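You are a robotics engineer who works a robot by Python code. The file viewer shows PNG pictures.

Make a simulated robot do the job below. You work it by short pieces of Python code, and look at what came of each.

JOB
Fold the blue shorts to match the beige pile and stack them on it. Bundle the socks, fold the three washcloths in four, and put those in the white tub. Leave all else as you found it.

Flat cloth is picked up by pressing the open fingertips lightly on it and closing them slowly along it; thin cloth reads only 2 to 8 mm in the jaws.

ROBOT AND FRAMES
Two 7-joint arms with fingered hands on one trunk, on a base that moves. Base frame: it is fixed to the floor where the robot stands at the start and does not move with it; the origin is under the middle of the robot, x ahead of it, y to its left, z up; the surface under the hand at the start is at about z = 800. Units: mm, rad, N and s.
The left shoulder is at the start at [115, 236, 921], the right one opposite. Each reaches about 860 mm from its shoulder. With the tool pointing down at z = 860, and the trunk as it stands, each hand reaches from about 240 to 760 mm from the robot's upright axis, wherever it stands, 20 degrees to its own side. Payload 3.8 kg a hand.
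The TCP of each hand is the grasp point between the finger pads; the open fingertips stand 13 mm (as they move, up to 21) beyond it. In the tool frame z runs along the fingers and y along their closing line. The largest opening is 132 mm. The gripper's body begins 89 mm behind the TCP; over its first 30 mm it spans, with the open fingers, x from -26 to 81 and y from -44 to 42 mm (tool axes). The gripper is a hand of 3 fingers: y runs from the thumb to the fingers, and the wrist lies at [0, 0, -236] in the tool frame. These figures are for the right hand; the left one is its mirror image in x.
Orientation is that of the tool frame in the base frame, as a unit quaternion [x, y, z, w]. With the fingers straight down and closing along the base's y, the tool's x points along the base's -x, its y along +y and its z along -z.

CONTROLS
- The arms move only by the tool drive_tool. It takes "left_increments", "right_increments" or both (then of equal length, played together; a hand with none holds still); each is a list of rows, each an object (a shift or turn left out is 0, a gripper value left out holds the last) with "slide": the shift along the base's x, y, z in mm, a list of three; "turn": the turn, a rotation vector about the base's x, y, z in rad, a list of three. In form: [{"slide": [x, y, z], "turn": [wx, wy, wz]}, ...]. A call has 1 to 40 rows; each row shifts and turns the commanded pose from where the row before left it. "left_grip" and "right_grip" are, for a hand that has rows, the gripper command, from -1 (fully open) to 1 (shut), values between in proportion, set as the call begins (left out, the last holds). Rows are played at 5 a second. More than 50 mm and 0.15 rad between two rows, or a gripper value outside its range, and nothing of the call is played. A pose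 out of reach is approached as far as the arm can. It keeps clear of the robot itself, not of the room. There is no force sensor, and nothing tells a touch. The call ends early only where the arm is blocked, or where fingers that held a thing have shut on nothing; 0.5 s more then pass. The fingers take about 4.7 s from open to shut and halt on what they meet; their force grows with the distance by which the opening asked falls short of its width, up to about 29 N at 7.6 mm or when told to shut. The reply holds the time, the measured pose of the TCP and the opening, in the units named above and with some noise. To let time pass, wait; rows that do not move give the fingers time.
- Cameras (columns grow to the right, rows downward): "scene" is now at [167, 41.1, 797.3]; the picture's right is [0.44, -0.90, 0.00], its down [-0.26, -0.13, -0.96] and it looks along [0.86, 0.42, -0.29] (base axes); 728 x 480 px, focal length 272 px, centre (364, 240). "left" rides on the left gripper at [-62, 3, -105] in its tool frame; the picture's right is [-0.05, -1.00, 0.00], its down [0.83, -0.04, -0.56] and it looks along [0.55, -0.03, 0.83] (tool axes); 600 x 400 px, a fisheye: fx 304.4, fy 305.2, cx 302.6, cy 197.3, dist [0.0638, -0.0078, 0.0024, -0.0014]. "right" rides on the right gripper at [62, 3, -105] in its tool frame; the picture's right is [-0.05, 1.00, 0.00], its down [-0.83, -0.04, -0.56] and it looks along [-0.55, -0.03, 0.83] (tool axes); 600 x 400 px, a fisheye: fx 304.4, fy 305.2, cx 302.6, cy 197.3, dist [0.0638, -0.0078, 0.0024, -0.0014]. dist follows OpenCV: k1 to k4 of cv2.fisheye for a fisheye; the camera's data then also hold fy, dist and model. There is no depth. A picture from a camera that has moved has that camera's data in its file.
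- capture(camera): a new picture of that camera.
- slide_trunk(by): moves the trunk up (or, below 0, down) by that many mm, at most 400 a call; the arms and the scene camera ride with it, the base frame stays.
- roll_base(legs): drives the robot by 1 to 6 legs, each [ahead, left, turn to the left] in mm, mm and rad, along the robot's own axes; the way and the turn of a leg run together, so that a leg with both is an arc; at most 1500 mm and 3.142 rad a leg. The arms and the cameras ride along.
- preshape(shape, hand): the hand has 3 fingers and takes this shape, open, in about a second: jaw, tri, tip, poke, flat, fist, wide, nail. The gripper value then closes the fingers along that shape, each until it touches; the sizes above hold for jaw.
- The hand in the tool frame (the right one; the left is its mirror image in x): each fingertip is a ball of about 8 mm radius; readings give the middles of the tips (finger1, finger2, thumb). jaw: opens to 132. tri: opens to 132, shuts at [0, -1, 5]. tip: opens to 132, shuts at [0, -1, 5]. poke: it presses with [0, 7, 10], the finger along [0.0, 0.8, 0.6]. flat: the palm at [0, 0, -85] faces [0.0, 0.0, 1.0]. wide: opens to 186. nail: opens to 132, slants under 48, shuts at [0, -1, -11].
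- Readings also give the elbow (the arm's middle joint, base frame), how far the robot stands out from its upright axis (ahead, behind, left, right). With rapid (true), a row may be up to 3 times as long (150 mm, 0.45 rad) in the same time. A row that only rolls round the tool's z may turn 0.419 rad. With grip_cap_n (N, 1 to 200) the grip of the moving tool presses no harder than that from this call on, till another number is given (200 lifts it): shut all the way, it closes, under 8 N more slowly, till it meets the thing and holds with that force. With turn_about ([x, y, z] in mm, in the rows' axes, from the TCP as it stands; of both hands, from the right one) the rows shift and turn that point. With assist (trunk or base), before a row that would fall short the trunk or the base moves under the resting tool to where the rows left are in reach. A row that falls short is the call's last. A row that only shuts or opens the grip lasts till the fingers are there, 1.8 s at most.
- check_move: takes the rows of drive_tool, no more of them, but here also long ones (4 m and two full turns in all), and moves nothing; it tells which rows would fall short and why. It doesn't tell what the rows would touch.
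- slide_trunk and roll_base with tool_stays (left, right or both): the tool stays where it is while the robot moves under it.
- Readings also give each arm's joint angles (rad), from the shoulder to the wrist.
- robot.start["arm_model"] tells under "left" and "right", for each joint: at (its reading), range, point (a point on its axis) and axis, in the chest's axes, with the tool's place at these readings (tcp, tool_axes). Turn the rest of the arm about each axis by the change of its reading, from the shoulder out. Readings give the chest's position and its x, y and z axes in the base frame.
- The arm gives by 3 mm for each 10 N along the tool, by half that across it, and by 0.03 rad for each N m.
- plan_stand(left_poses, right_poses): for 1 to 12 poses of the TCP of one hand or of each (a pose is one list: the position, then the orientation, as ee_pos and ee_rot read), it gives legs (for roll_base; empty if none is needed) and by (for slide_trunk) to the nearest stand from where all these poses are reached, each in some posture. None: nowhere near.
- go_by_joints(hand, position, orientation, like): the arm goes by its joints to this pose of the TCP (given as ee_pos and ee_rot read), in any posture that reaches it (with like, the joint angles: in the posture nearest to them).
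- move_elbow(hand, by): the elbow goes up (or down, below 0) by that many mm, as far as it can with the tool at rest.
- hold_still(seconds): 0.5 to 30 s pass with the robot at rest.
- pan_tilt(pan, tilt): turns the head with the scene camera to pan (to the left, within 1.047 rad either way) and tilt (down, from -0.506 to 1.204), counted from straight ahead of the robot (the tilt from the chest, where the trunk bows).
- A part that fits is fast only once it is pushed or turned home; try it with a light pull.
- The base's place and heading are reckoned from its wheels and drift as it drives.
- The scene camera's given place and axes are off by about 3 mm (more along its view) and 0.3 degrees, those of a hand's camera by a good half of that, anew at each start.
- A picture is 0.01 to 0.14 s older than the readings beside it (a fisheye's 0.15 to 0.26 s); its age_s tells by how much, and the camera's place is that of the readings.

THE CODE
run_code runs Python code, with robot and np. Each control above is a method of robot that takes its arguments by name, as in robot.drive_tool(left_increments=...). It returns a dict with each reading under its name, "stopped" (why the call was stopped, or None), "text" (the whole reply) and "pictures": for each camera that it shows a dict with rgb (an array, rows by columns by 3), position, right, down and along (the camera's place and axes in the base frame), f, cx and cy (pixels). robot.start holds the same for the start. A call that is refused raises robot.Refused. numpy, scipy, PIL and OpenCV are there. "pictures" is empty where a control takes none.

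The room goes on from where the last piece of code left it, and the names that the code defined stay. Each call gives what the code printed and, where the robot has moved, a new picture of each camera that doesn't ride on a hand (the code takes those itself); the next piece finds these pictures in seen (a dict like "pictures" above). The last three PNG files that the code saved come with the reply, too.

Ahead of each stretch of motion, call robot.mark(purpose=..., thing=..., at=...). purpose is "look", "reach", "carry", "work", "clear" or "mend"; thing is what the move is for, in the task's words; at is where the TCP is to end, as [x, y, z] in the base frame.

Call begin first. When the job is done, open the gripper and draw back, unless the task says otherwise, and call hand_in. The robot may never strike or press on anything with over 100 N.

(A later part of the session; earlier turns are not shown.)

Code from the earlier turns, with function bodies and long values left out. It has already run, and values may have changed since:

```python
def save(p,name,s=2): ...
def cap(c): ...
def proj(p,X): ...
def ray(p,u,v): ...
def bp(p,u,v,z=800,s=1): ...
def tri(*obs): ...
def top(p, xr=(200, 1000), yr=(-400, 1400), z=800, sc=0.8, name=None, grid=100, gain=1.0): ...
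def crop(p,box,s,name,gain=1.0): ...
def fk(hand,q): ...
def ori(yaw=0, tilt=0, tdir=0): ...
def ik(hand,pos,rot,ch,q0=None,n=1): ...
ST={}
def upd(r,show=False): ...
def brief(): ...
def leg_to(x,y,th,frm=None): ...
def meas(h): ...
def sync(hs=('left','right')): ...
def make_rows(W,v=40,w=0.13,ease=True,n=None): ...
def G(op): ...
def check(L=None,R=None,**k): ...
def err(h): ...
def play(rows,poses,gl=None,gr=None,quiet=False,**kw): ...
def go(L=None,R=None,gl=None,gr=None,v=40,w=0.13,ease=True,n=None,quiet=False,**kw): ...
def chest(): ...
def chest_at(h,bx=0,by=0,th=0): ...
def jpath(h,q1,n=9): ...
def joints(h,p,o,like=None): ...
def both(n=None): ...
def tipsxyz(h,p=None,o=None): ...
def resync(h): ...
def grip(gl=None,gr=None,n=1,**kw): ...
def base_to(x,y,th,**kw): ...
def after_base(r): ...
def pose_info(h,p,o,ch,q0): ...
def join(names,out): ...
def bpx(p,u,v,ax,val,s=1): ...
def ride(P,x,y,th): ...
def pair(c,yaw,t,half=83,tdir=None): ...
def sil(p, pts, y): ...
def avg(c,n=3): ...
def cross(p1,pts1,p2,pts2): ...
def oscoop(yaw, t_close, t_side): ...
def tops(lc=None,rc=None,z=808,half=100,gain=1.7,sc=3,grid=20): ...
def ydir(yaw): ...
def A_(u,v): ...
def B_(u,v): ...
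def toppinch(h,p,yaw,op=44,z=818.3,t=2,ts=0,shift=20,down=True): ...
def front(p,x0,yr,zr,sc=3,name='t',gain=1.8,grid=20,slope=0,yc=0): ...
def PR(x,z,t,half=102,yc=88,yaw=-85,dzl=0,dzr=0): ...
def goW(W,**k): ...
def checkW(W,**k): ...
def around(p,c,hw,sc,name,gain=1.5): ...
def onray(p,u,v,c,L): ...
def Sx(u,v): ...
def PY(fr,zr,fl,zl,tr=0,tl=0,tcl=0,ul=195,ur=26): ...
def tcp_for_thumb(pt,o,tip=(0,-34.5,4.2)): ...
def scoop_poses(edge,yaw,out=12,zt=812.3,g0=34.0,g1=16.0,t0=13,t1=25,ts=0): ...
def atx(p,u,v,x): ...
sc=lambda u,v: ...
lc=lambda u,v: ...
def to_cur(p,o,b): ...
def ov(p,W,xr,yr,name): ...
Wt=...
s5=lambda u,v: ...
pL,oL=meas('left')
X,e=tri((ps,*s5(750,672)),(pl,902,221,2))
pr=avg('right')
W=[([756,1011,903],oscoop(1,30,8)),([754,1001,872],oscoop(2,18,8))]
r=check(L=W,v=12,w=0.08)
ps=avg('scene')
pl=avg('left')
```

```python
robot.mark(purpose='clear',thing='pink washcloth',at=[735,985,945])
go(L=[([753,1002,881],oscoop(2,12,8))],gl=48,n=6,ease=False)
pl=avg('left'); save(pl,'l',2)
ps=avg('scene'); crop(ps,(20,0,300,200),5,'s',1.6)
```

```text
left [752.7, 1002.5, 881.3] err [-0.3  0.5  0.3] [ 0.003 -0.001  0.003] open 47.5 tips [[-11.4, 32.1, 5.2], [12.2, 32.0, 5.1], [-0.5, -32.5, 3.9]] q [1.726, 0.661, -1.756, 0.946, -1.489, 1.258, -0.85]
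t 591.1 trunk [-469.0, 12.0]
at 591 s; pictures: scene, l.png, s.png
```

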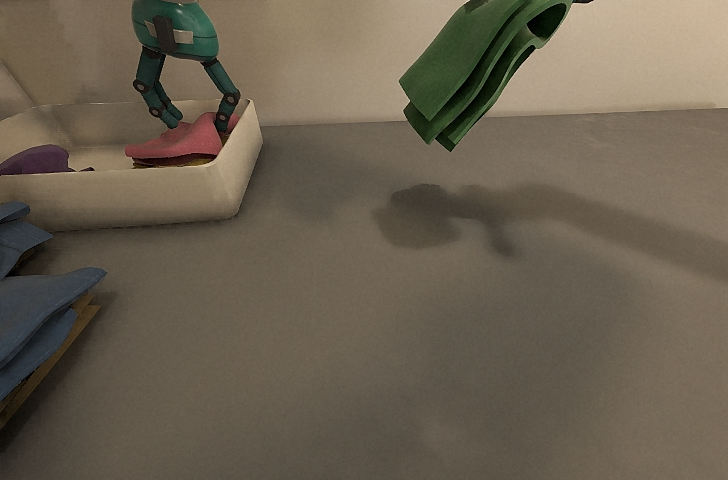

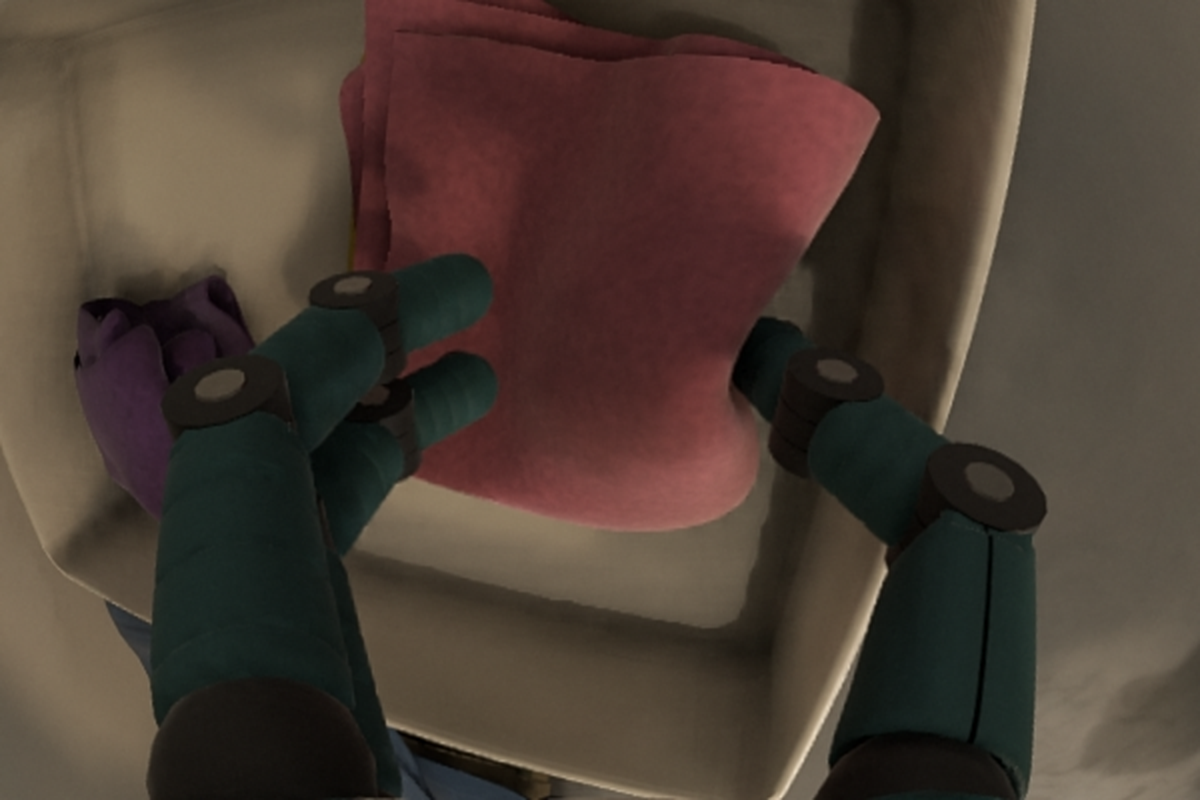

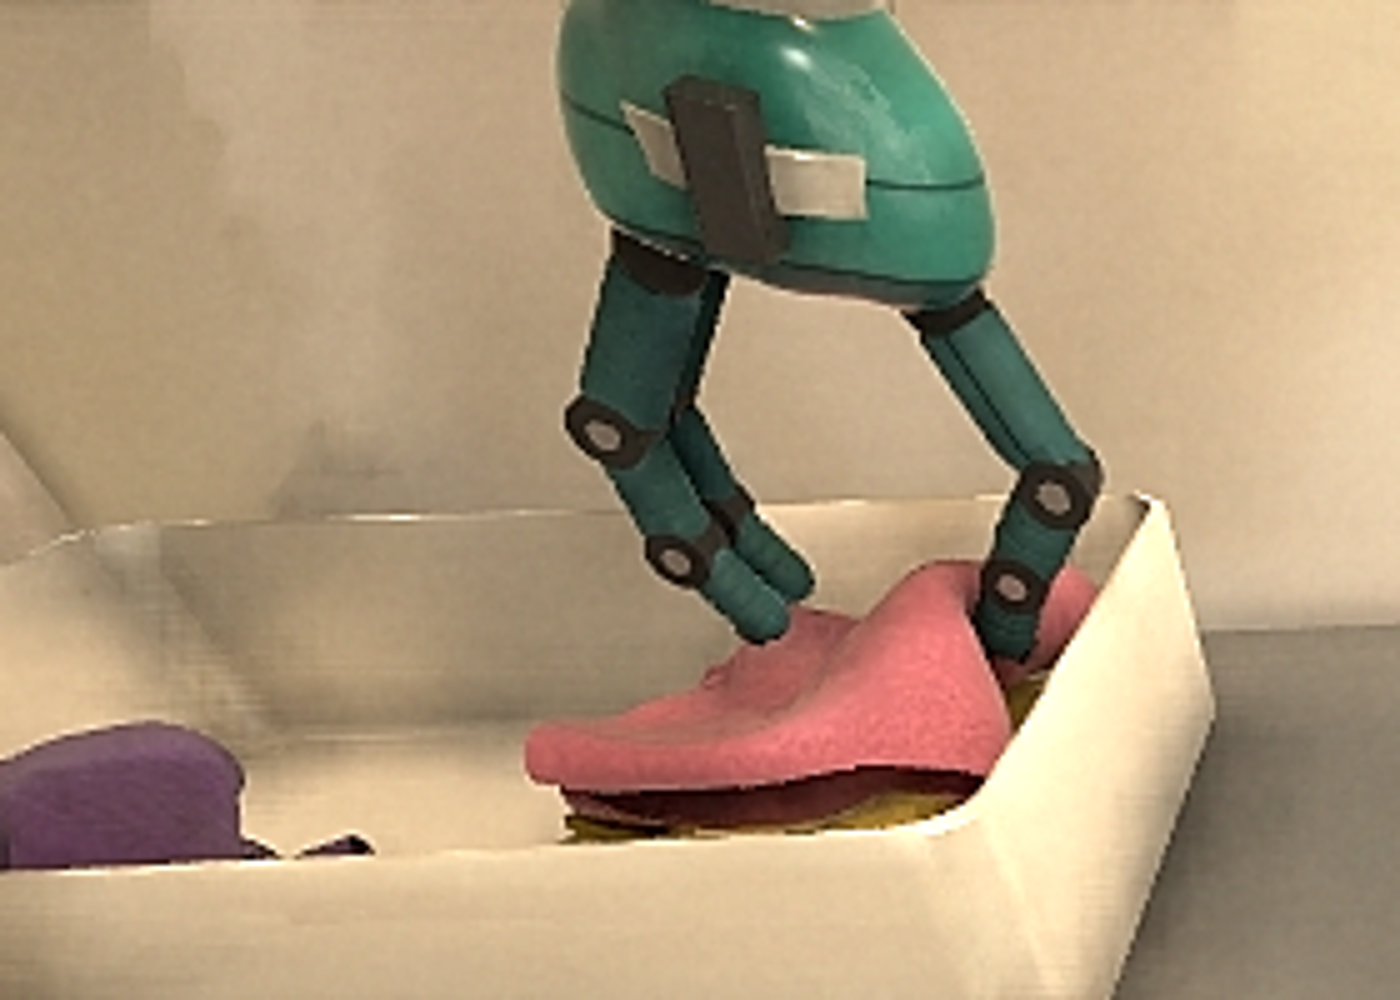

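```python
W=[([752,990,890],oscoop(2,12,8)),([750,978,905],oscoop(2,12,8)),([745,985,950],oscoop(2,10,8))]
r=check(L=W,v=14)
if 'every row' in r['text']: go(L=W,v=14)
pl=avg('left'); save(pl,'l',2)
ps=avg('scene'); crop(ps,(20,0,300,200),5,'s',1.6)
top(pl,xr=(600,880),yr=(900,1200),z=850,sc=3,name='lt',grid=20,gain=1.6)
```

```text
8 rows: every row is in reach
left fingertips at the last pose, as now bent (base frame): [[756.0, 1018.0, 952.0], [732.0, 1017.0, 949.0], [748.0, 953.0, 940.0]]
left [745.3, 985.5, 949.8] err [ 0.3  0.5 -0.2] [-0.    -0.     0.003] open 47.5 tips [[-11.4, 32.1, 5.2], [12.2, 32.0, 5.1], [-0.5, -32.5, 3.9]] q [1.829, 0.731, -1.709, 1.044, -1.443, 1.351, -0.829]
t 593.2 trunk [-469.0, 12.0]
at 593 s; pictures: scene, l.png, s.png, lt.png
```

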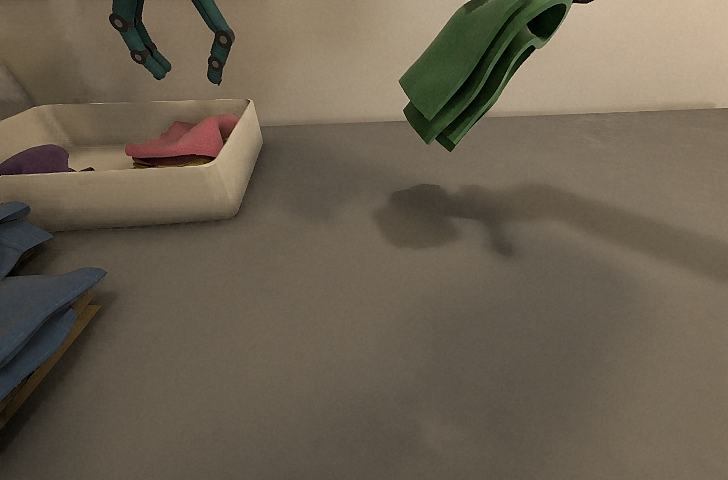

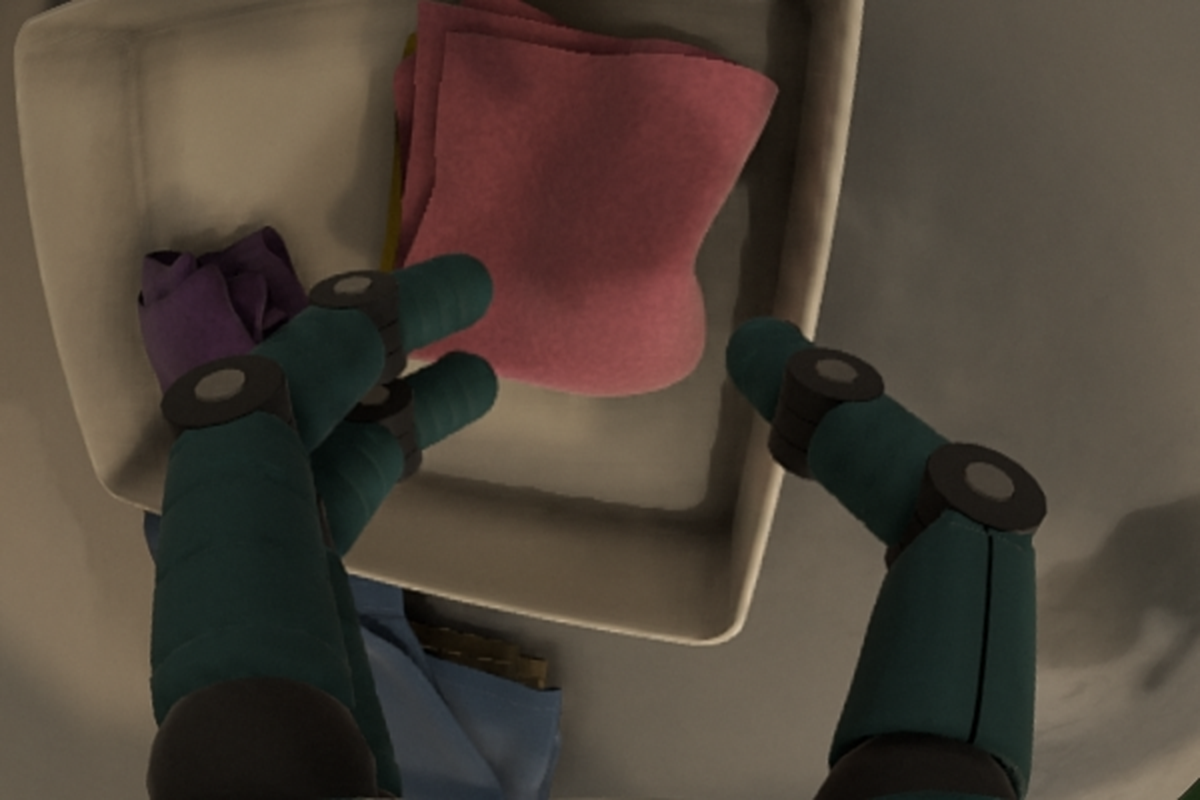

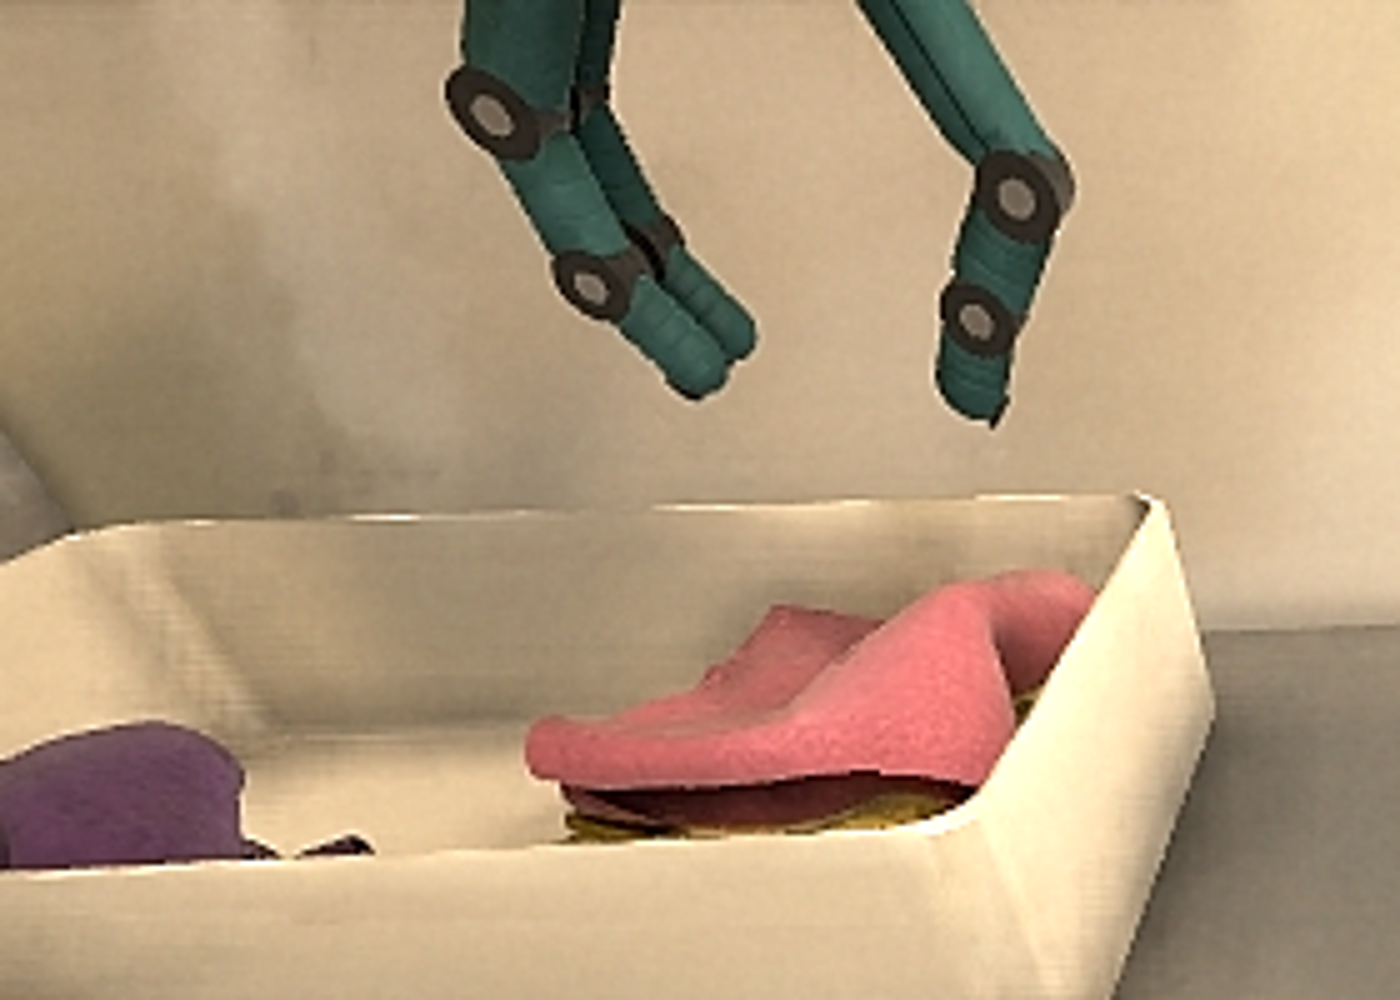

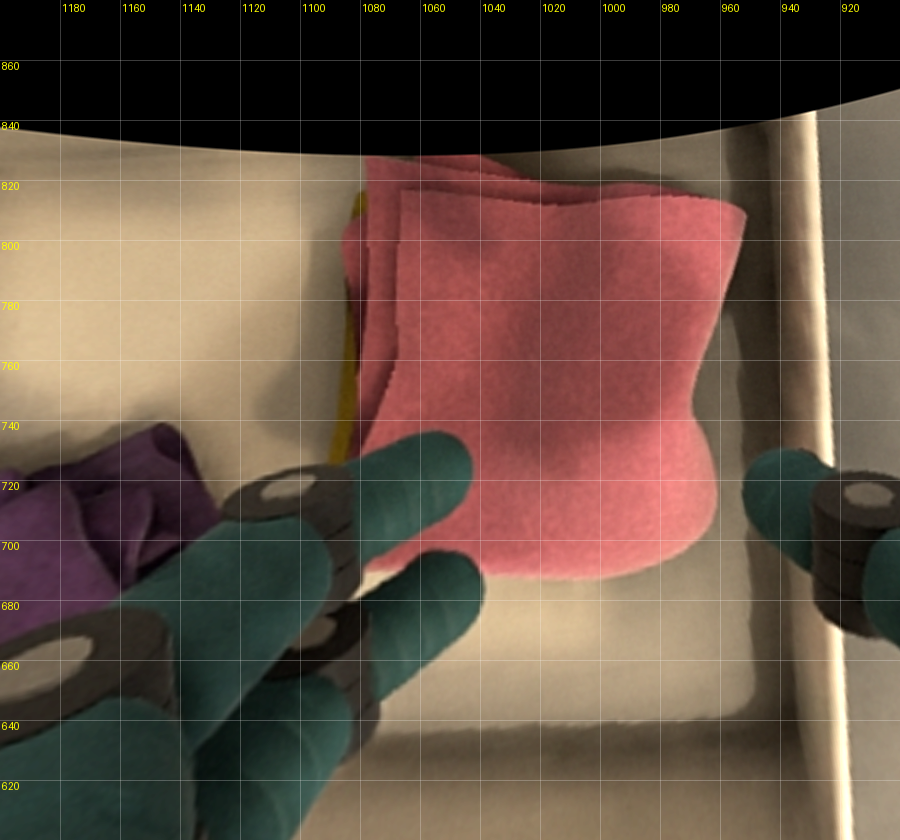

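```python
print('top layer far corner',tri((ps,*s5(775,607)),(pl,447,33,2)))
print('far fold corner',tri((ps,*s5(1095,592)),(pl,778,90,2)))
for n,(u,v),x in [('hump',(955,585),748),('tube top left',(548,716),700),('tube top mid',(760,722),695),('tube bottom',(550,778),692),('valley',(800,700),745),('yellow near top',(570,815),708),('yellow fold near',(890,795),690)]:
    print(n,atx(ps,*s5(u,v),x).round())
print('rim corner',tri((ps,*s5(950,828)),(pl,718,641,2)))
pr=avg('right'); crop(pr,(340,60,540,260),5,'r',1.4)
pR,oR=meas('right'); print(pR)
crop(ps,(380,0,620,170),5,'s',1.5); crop(pr,(150,0,380,310),4,'r2',1.5)
```

```text
top layer far corner (array([ 813.3, 1069.2,  857.4]), [6.3, 6.3])
far fold corner (array([805.2, 957.3, 865.1]), [4.8, 4.8])
hump [748. 982. 886.]
tube top left [ 700. 1086.  869.]
tube top mid [ 695. 1026.  867.]
tube bottom [ 692. 1089.  854.]
valley [ 745. 1042.  853.]
yellow near top [ 708. 1103.  835.]
yellow fold near [690. 996. 847.]
rim corner (array([599.3, 933. , 881.4]), [1.9, 1.9])
[ 573.5  662.6 1034.6]
at 593 s; pictures: r.png, s.png, r2.png
```

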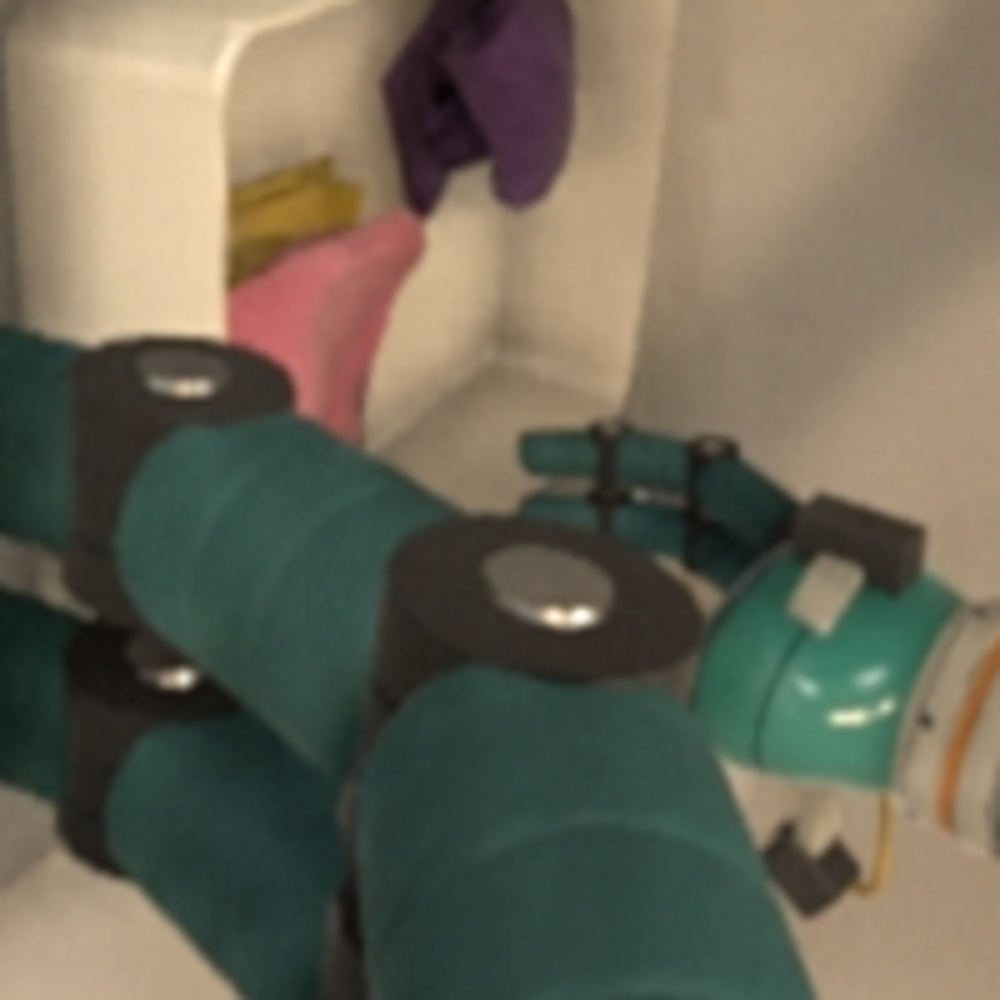

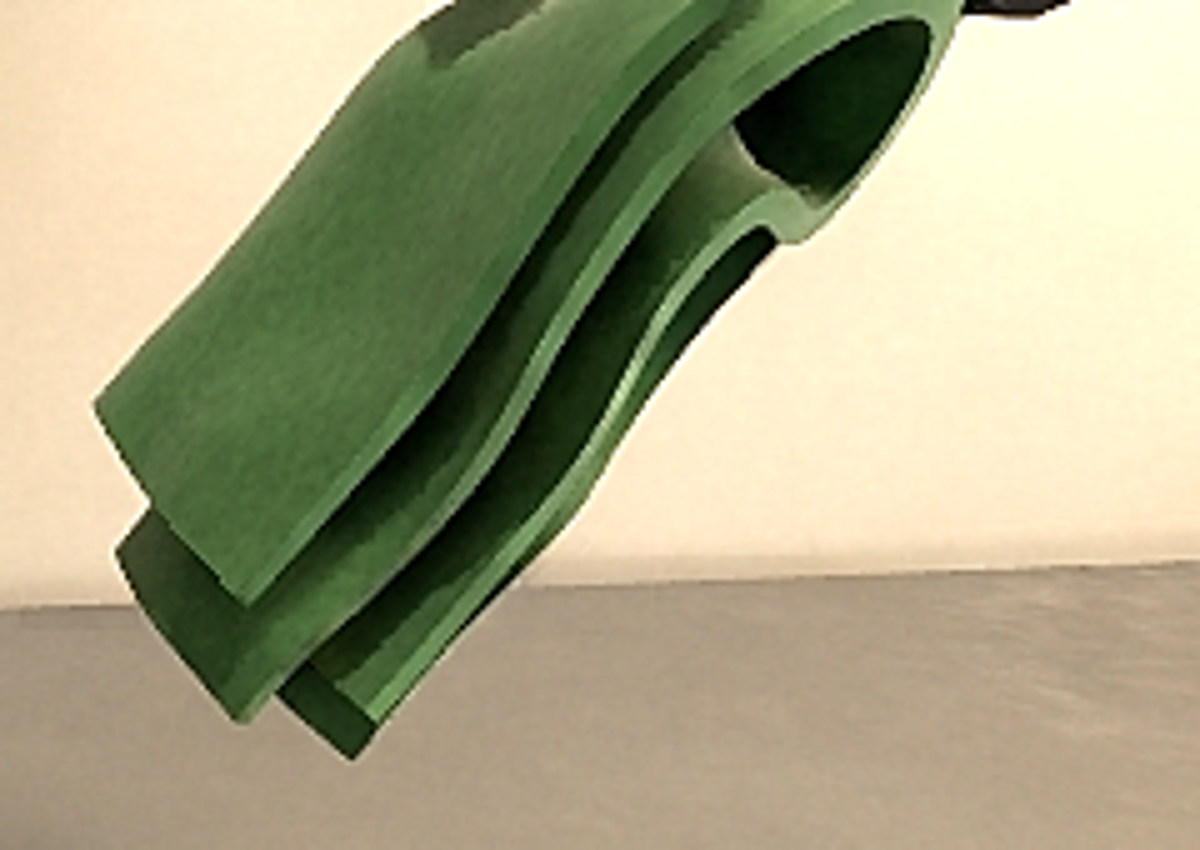

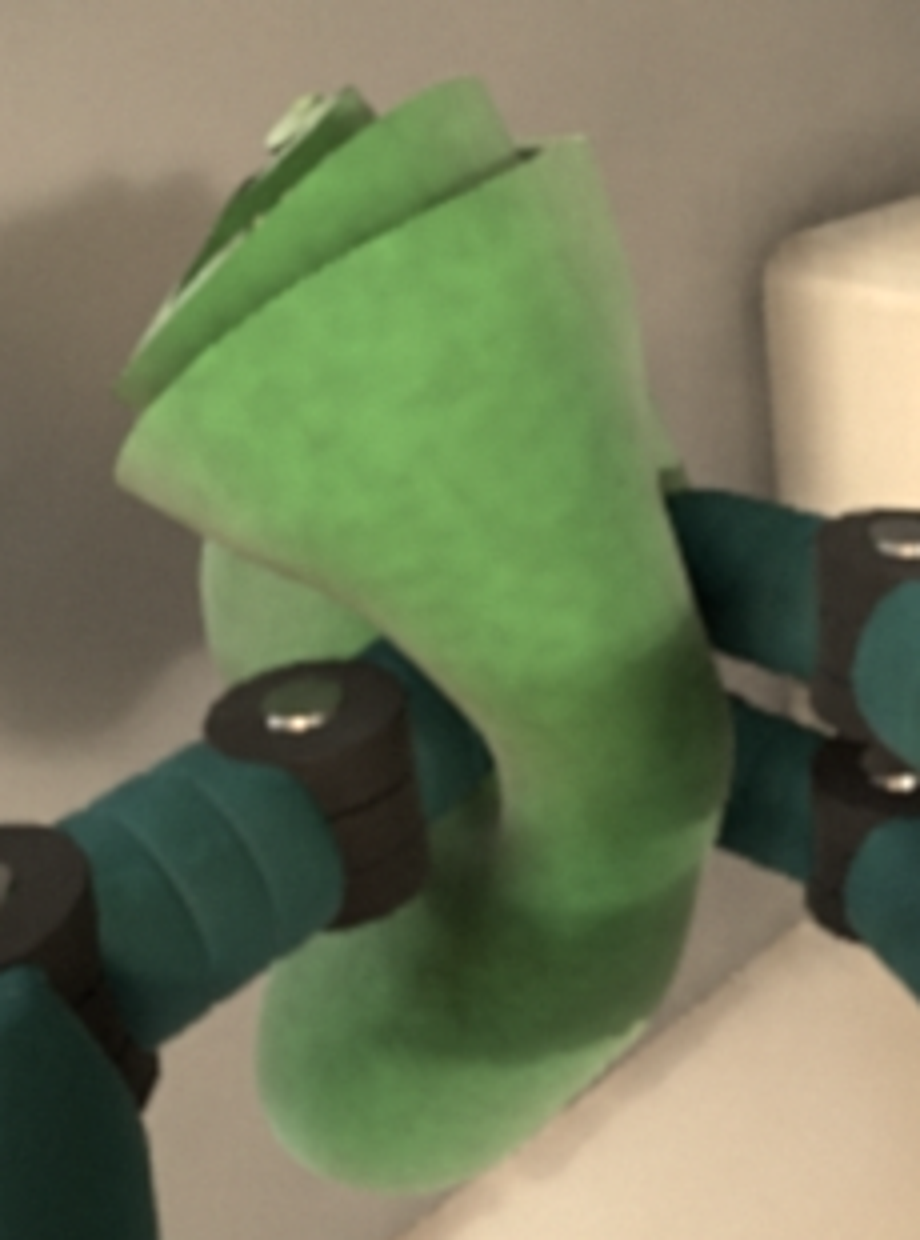

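```python
sg=lambda u,v:(380+(u+.5)/5-.5,(v+.5)/5-.5); rg=lambda u,v:(150+(u+.5)/4-.5,(v+.5)/4-.5)
for n,a,b in [('top',(248,603),(580,137)),('2nd',(243,722),(478,78)),('bot',(355,760),(352,88)),('bot2',(355,760),(305,100)),('3rd',(378,715),(352,88))]:
    X,e=tri((ps,*sg(*a)),(pr,*rg(*b))); print(n,(X-pR).round(),e)
for n,a in [('far top',(97,403)),('far low',(117,552))]: print(n,(atx(ps,*sg(*a),pR[0]+62)-pR).round())
o=oscoop(2,12,8); th=o.apply([-0.5,-32.5,3.9])
W=[(np.array([750,991,905.])-th,o),(np.array([750,985,880.])-th,o),(np.array([750,977,864.])-th,o)]
r=check(L=W,v=14)
if 'every row' in r['text']:
    robot.mark(purpose='work',thing='pink washcloth: press its fold flat',at=W[-1][0].round().tolist())
    go(L=W,v=14)
pl=avg('left'); save(pl,'l',2)
ps=avg('scene'); crop(ps,(20,0,300,200),5,'s',1.6)
```

```text
top [-52.  55. -74.] [9.1, 9.1]
2nd [-61.  54. -92.] [6.3, 6.3]
bot [-63.  35. -99.] [6.2, 6.2]
bot2 [ -61.   31. -102.] [3.1, 3.1]
3rd [-62.  32. -92.] [5.3, 5.3]
far top [ 62.  54. -78.]
far low [  62.   47. -109.]
9 rows: every row is in reach
left fingertips at the last pose, as now bent (base frame): [[758.0, 1041.0, 877.0], [734.0, 1040.0, 874.0], [750.0, 976.0, 863.0]]
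left [747.0, 1008.5, 874.3] err [ 0.   0.6 -0.1] [-0.001 -0.001  0.001] open 47.5 tips [[-11.4, 32.1, 5.2], [12.2, 32.0, 5.1], [-0.5, -32.5, 3.9]] q [1.709, 0.691, -1.744, 0.993, -1.511, 1.248, -0.831]
t 595.4 trunk [-469.0, 12.0]
at 597 s; pictures: scene, l.png, s.png
```

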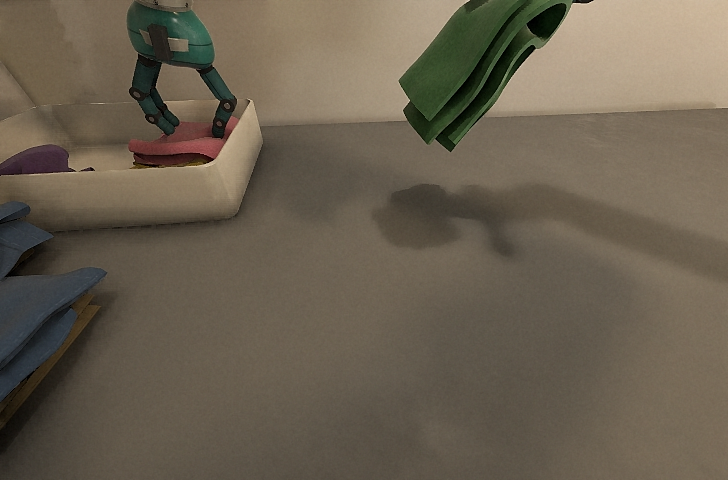

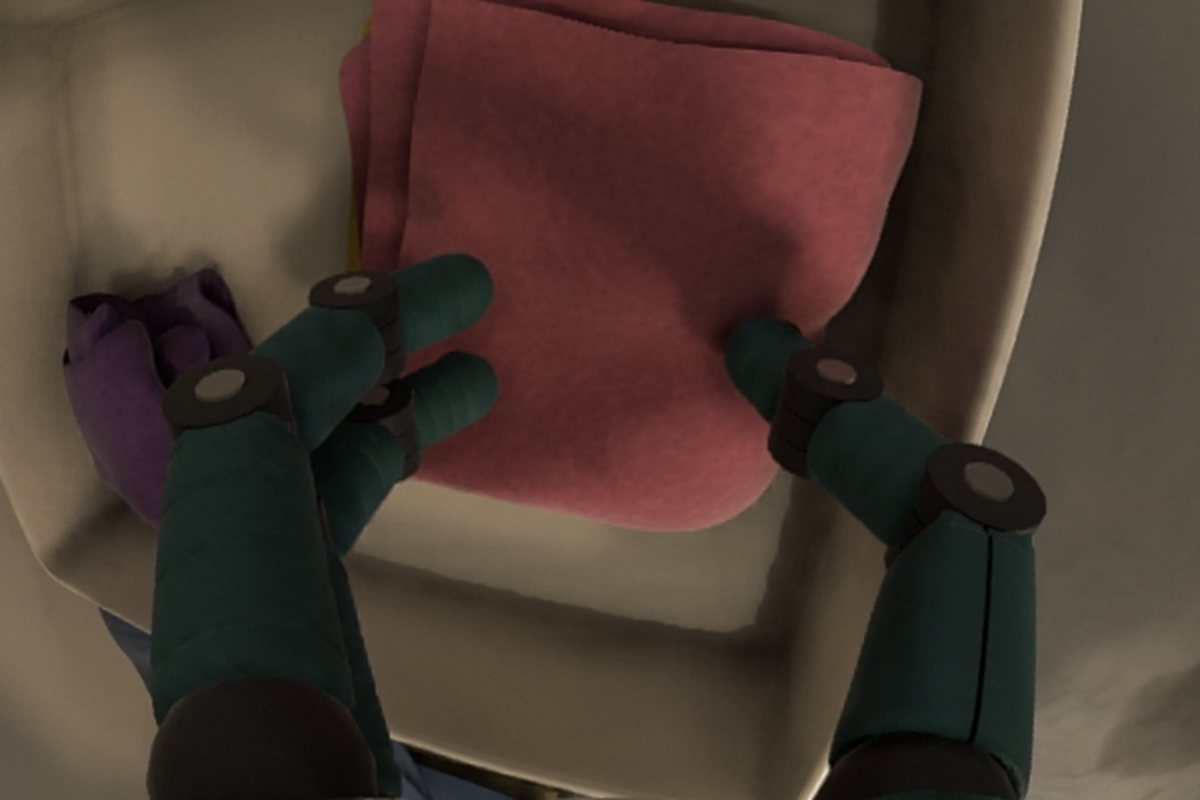

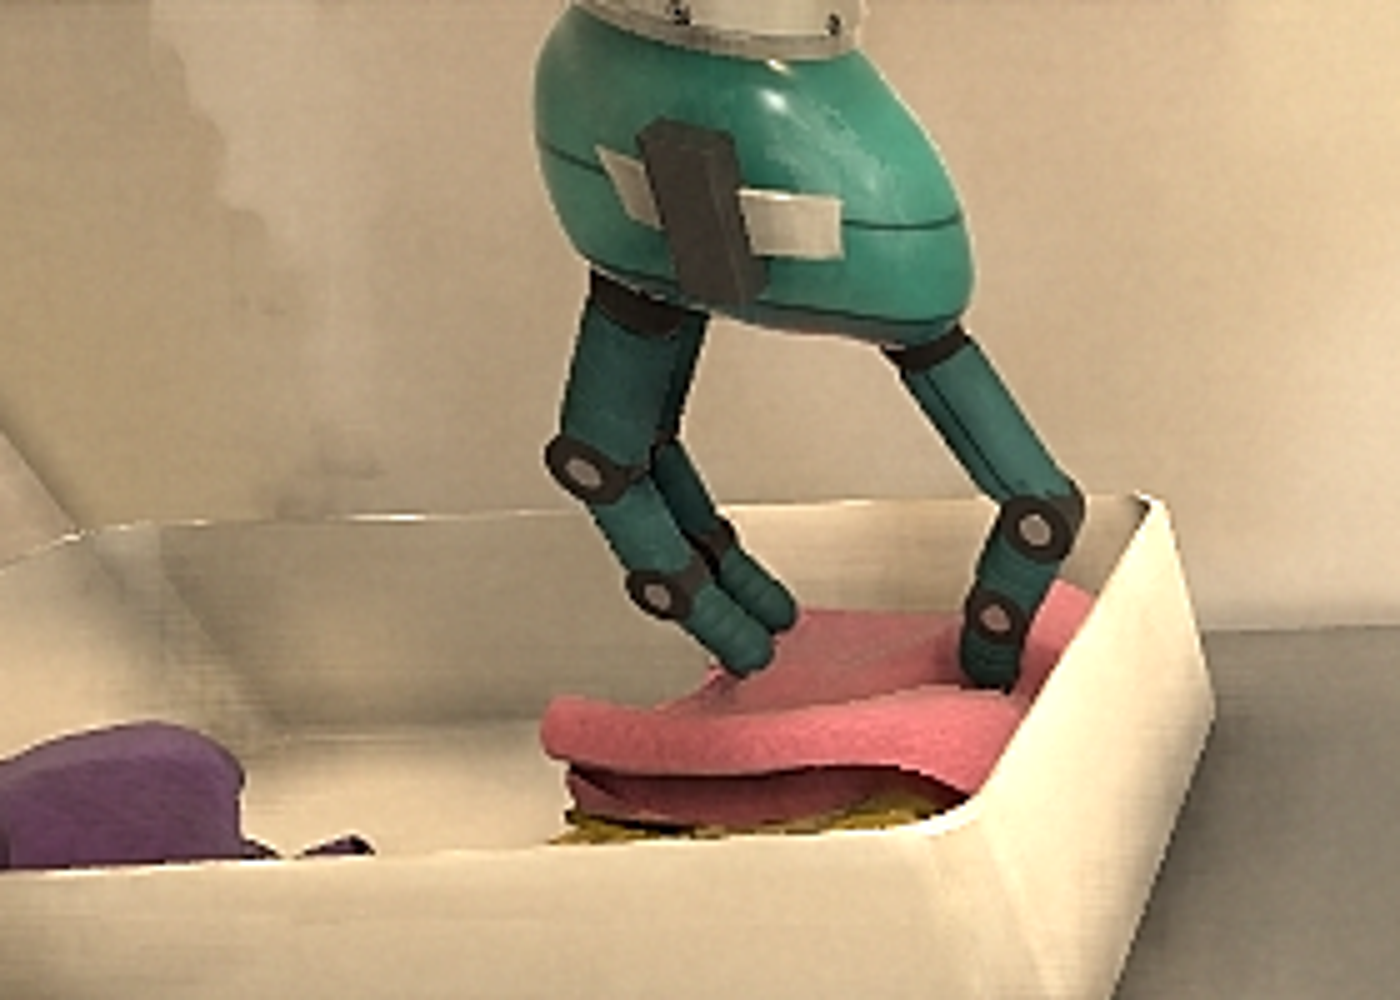

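```python
ql=np.array(ST['left_joint angles']); qr=np.array(ST['right_joint angles'])
for b in [(120,900,0.4),(120,920,0.45),(120,900,0.52),(115,880,0.6)]:
    ch=chest_at(250,*b); print('base',b)
    pose_info('right',np.array([765,1208,945.]),oscoop(-3,42,8),ch,qr)
    pose_info('right',np.array([768,1150,860.]),oscoop(1,22,8),ch,qr)
    pose_info('left',np.array([610,1190,1090.]),oscoop(30,0,0),ch,ql)
    pose_info('left',np.array([560,1150,1060.]),oscoop(30,0,0),ch,ql)
```

```text
base (120, 900, 0.4)
right [ 765. 1208.  945.] e 0 q [ 1.51  0.31 -0.89  0.57  1.53 -0.93 -0.8 ] elbow [ 526.  835. 1127.] wrist [ 732. 1051. 1119.] d 612
right [ 768. 1150.  860.] e 4 q [ 1.58  0.15 -1.17  0.19  1.63 -1.05 -0.96] elbow [ 497.  883. 1129.] wrist [ 734. 1058. 1077.] d 623
left [ 610. 1190. 1090.] e 0 q [ 2.01  0.63 -1.54  1.   -1.18  1.62 -0.67] elbow [ 325. 1275. 1301.] wrist [ 610. 1190. 1326.] d 572
left [ 560. 1150. 1060.] e 0 q [ 2.02  0.74 -1.57  1.39 -1.17  1.49 -0.42] elbow [ 304. 1303. 1309.] wrist [ 560. 1150. 1296.] d 514
base (120, 920, 0.45)
right [ 765. 1208.  945.] e 0 q [ 1.4   0.49 -0.89  0.85  1.47 -0.94 -0.64] elbow [ 552.  813. 1112.] wrist [ 732. 1051. 1119.] d 589
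right [ 768. 1150.  860.] e 0 q [ 1.43  0.41 -1.02  0.66  1.39 -1.11 -0.71] elbow [ 542.  838. 1109.] wrist [ 739. 1061. 1077.] d 606
left [ 610. 1190. 1090.] e 0 q [ 2.03  0.51 -1.52  0.92 -1.18  1.63 -0.67] elbow [ 324. 1273. 1298.] wrist [ 610. 1190. 1326.] d 582
left [ 560. 1150. 1060.] e 0 q [ 2.03  0.63 -1.55  1.33 -1.17  1.5  -0.41] elbow [ 304. 1304. 1307.] wrist [ 560. 1150. 1296.] d 525
base (120, 900, 0.52)
right [ 765. 1208.  945.] e 0 q [ 1.41  0.58 -1.    0.9   1.53 -0.88 -0.57] elbow [ 568.  801. 1122.] wrist [ 732. 1051. 1119.] d 584
right [ 768. 1150.  860.] e 0 q [ 1.4   0.48 -1.02  0.73  1.37 -1.11 -0.64] elbow [ 556.  826. 1107.] wrist [ 739. 1061. 1077.] d 601
left [ 610. 1190. 1090.] e 0 q [ 2.03  0.4  -1.51  0.74 -1.2   1.66 -0.8 ] elbow [ 317. 1235. 1289.] wrist [ 610. 1190. 1326.] d 599
left [ 560. 1150. 1060.] e 0 q [ 2.03  0.56 -1.53  1.23 -1.18  1.52 -0.51] elbow [ 290. 1279. 1300.] wrist [ 560. 1150. 1296.] d 541
base (115, 880, 0.6)
right [ 765. 1208.  945.] e 0 q [ 1.35  0.61 -0.86  0.93  1.41 -0.93 -0.54] elbow [ 574.  798. 1108.] wrist [ 732. 1051. 1119.] d 581
right [ 768. 1150.  860.] e 0 q [ 1.37  0.55 -1.    0.76  1.36 -1.11 -0.6 ] elbow [ 565.  819. 1106.] wrist [ 739. 1061. 1077.] d 598
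left [ 610. 1190. 1090.] e 1 q [ 2.05  0.09 -1.45  0.19 -1.29  1.75 -1.11] elbow [ 320. 1142. 1263.] wrist [ 608. 1190. 1326.] d 623
left [ 560. 1150. 1060.] e 0 q [ 2.02  0.45 -1.51  1.06 -1.19  1.55 -0.64] elbow [ 276. 1244. 1291.] wrist [ 560. 1150. 1296.] d 565
at 597 s; pictures: none, as the robot has not moved
```

```python
W=[([747,1010,915],oscoop(2,12,8)),([680,1110,1040],oscoop(32,0,-3))]
r=check(L=W,v=32)
if 'every row' in r['text']:
    robot.mark(purpose='clear',thing='pink washcloth',at=[600,1215,1090])
    go(L=W,v=32)
pl=avg('left'); save(pl,'l',2)
crop(pl,(190,230,430,400),5,'l2',1.5)
ps=avg('scene'); crop(ps,(20,0,300,200),5,'s',1.6)
```

```text
9 rows: every row is in reach
left fingertips at the last pose, as now bent (base frame): [[673.0, 1143.0, 1034.0], [653.0, 1131.0, 1035.0], [697.0, 1082.0, 1035.0]]
left [679.4, 1110.1, 1039.9] err [-0.6  0.1 -0.1] [ 0.003 -0.004 -0.004] open 47.5 tips [[-11.4, 32.1, 5.2], [12.2, 32.0, 5.1], [-0.5, -32.5, 3.9]] q [1.873, 1.133, -1.634, 1.152, -1.192, 1.557, -0.625]
t 598.8 trunk [-469.0, 12.0]
at 599 s; pictures: scene, l.png, l2.png, s.png
```

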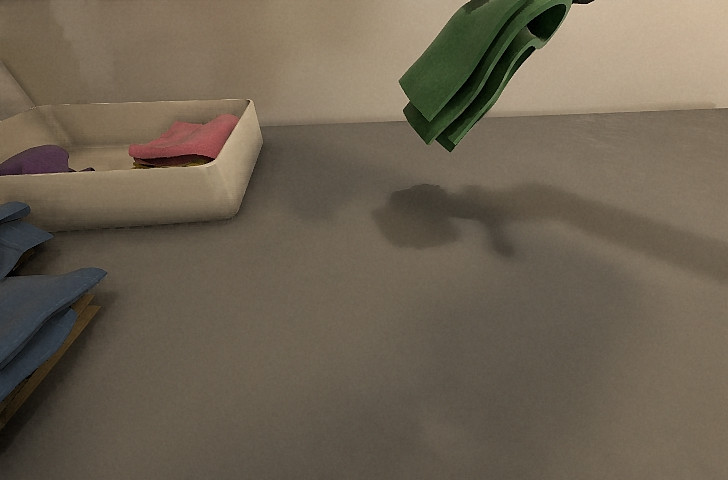

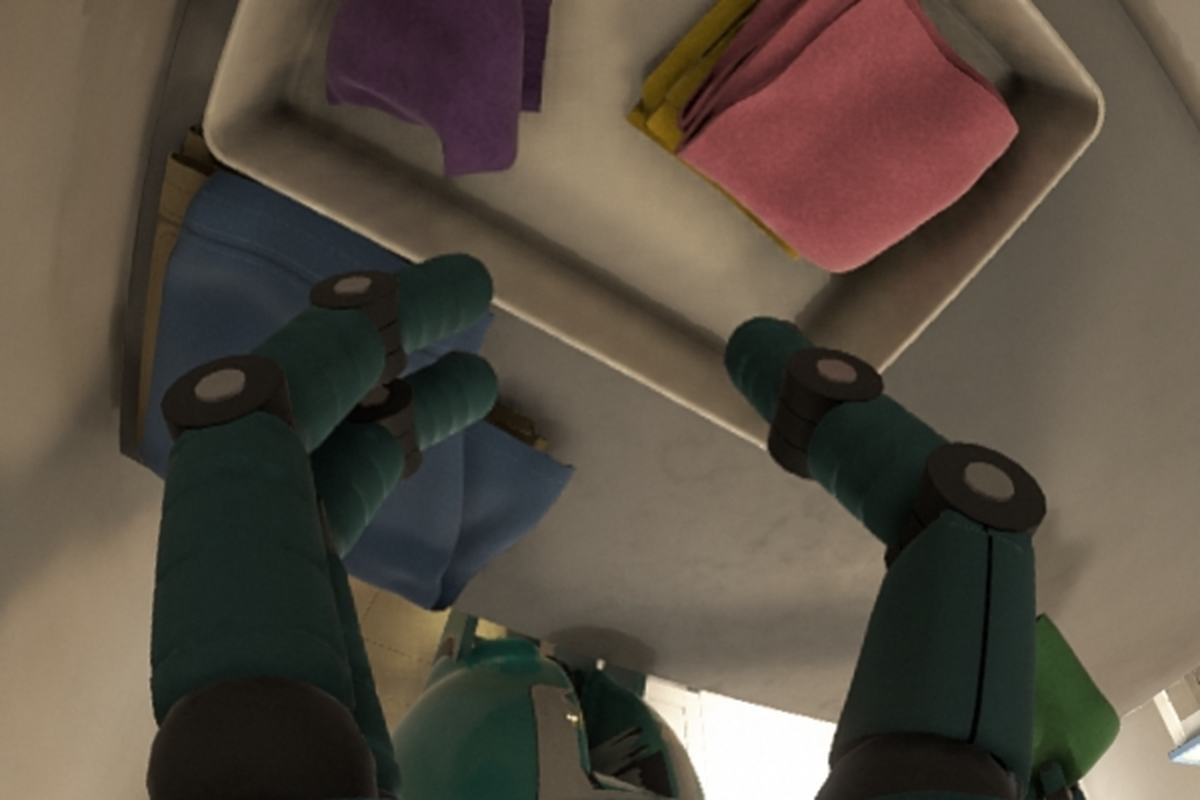

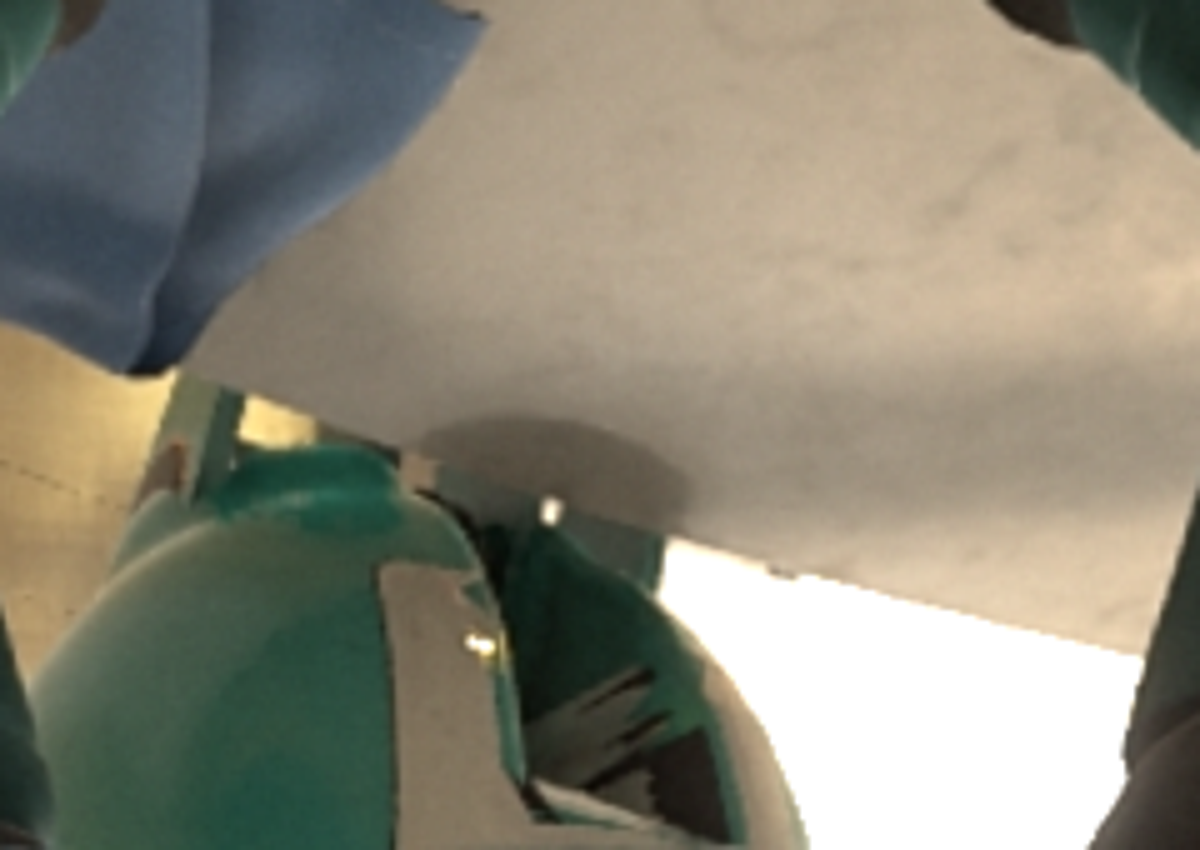

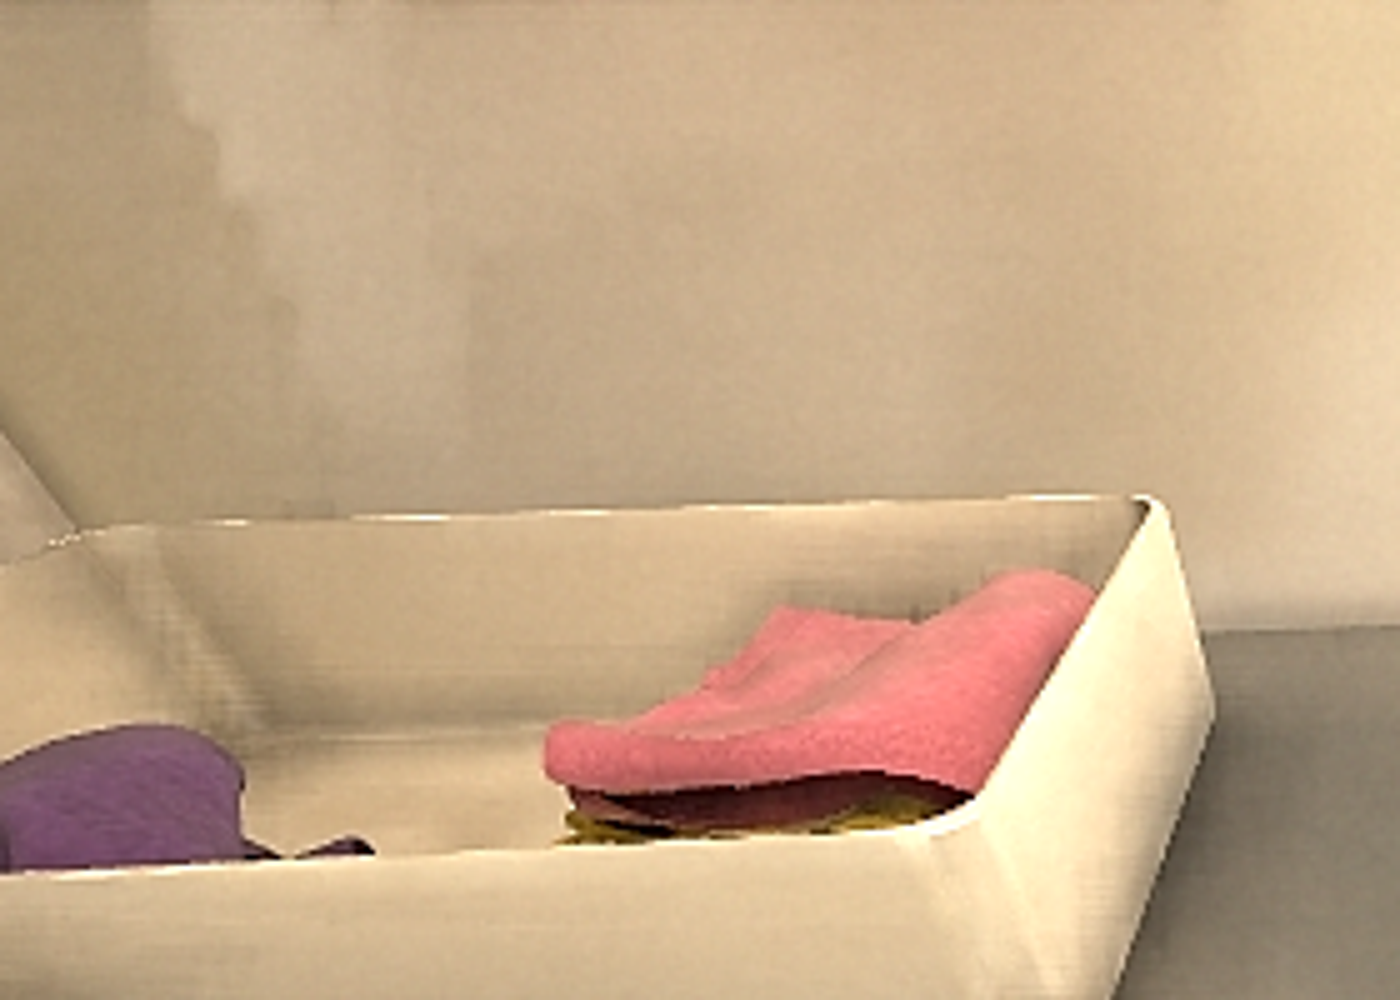

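```python
print('edge',[bp(pl,u,v,804,2).round()[:2].tolist() for u,v in [(460,612),(560,645),(650,678),(835,722),(122,452)]])
def aty(p,u,v,y):
    d=ray(p,u/2,v/2); return (p['position']+d*(y-p['position'][1])/d[1]).round()
for n,(u,v),ys in [('left link',(465,615),(860,890,910)),('waist',(510,642),(782,810,840)),('right link',(640,685),(650,680,700)),('torso front',(560,690),(782,)),('torso front2',(585,770),(782,))]:
    print(n,[aty(pl,u,v,y).tolist() for y in ys])
print(pl['position'])
top(pl,xr=(580,880),yr=(900,1300),z=835,sc=2.5,name='lt',grid=20,gain=1.6)
```

```text
edge [[222.0, 971.0], [230.0, 857.0], [224.0, 732.0], [242.0, 410.0], [219.0, 1334.0]]
left link [[-72.0, 860.0, 613.0], [13.0, 890.0, 668.0], [69.0, 910.0, 705.0]]
waist [[-59.0, 782.0, 639.0], [2.0, 810.0, 678.0], [67.0, 840.0, 719.0]]
right link [[102.0, 650.0, 740.0], [140.0, 680.0, 764.0], [166.0, 700.0, 781.0]]
torso front [[107.0, 782.0, 788.0]]
torso front2 [[170.0, 782.0, 911.0]]
[ 735.  1146.9 1141.9]
at 599 s; pictures: lt.png
```

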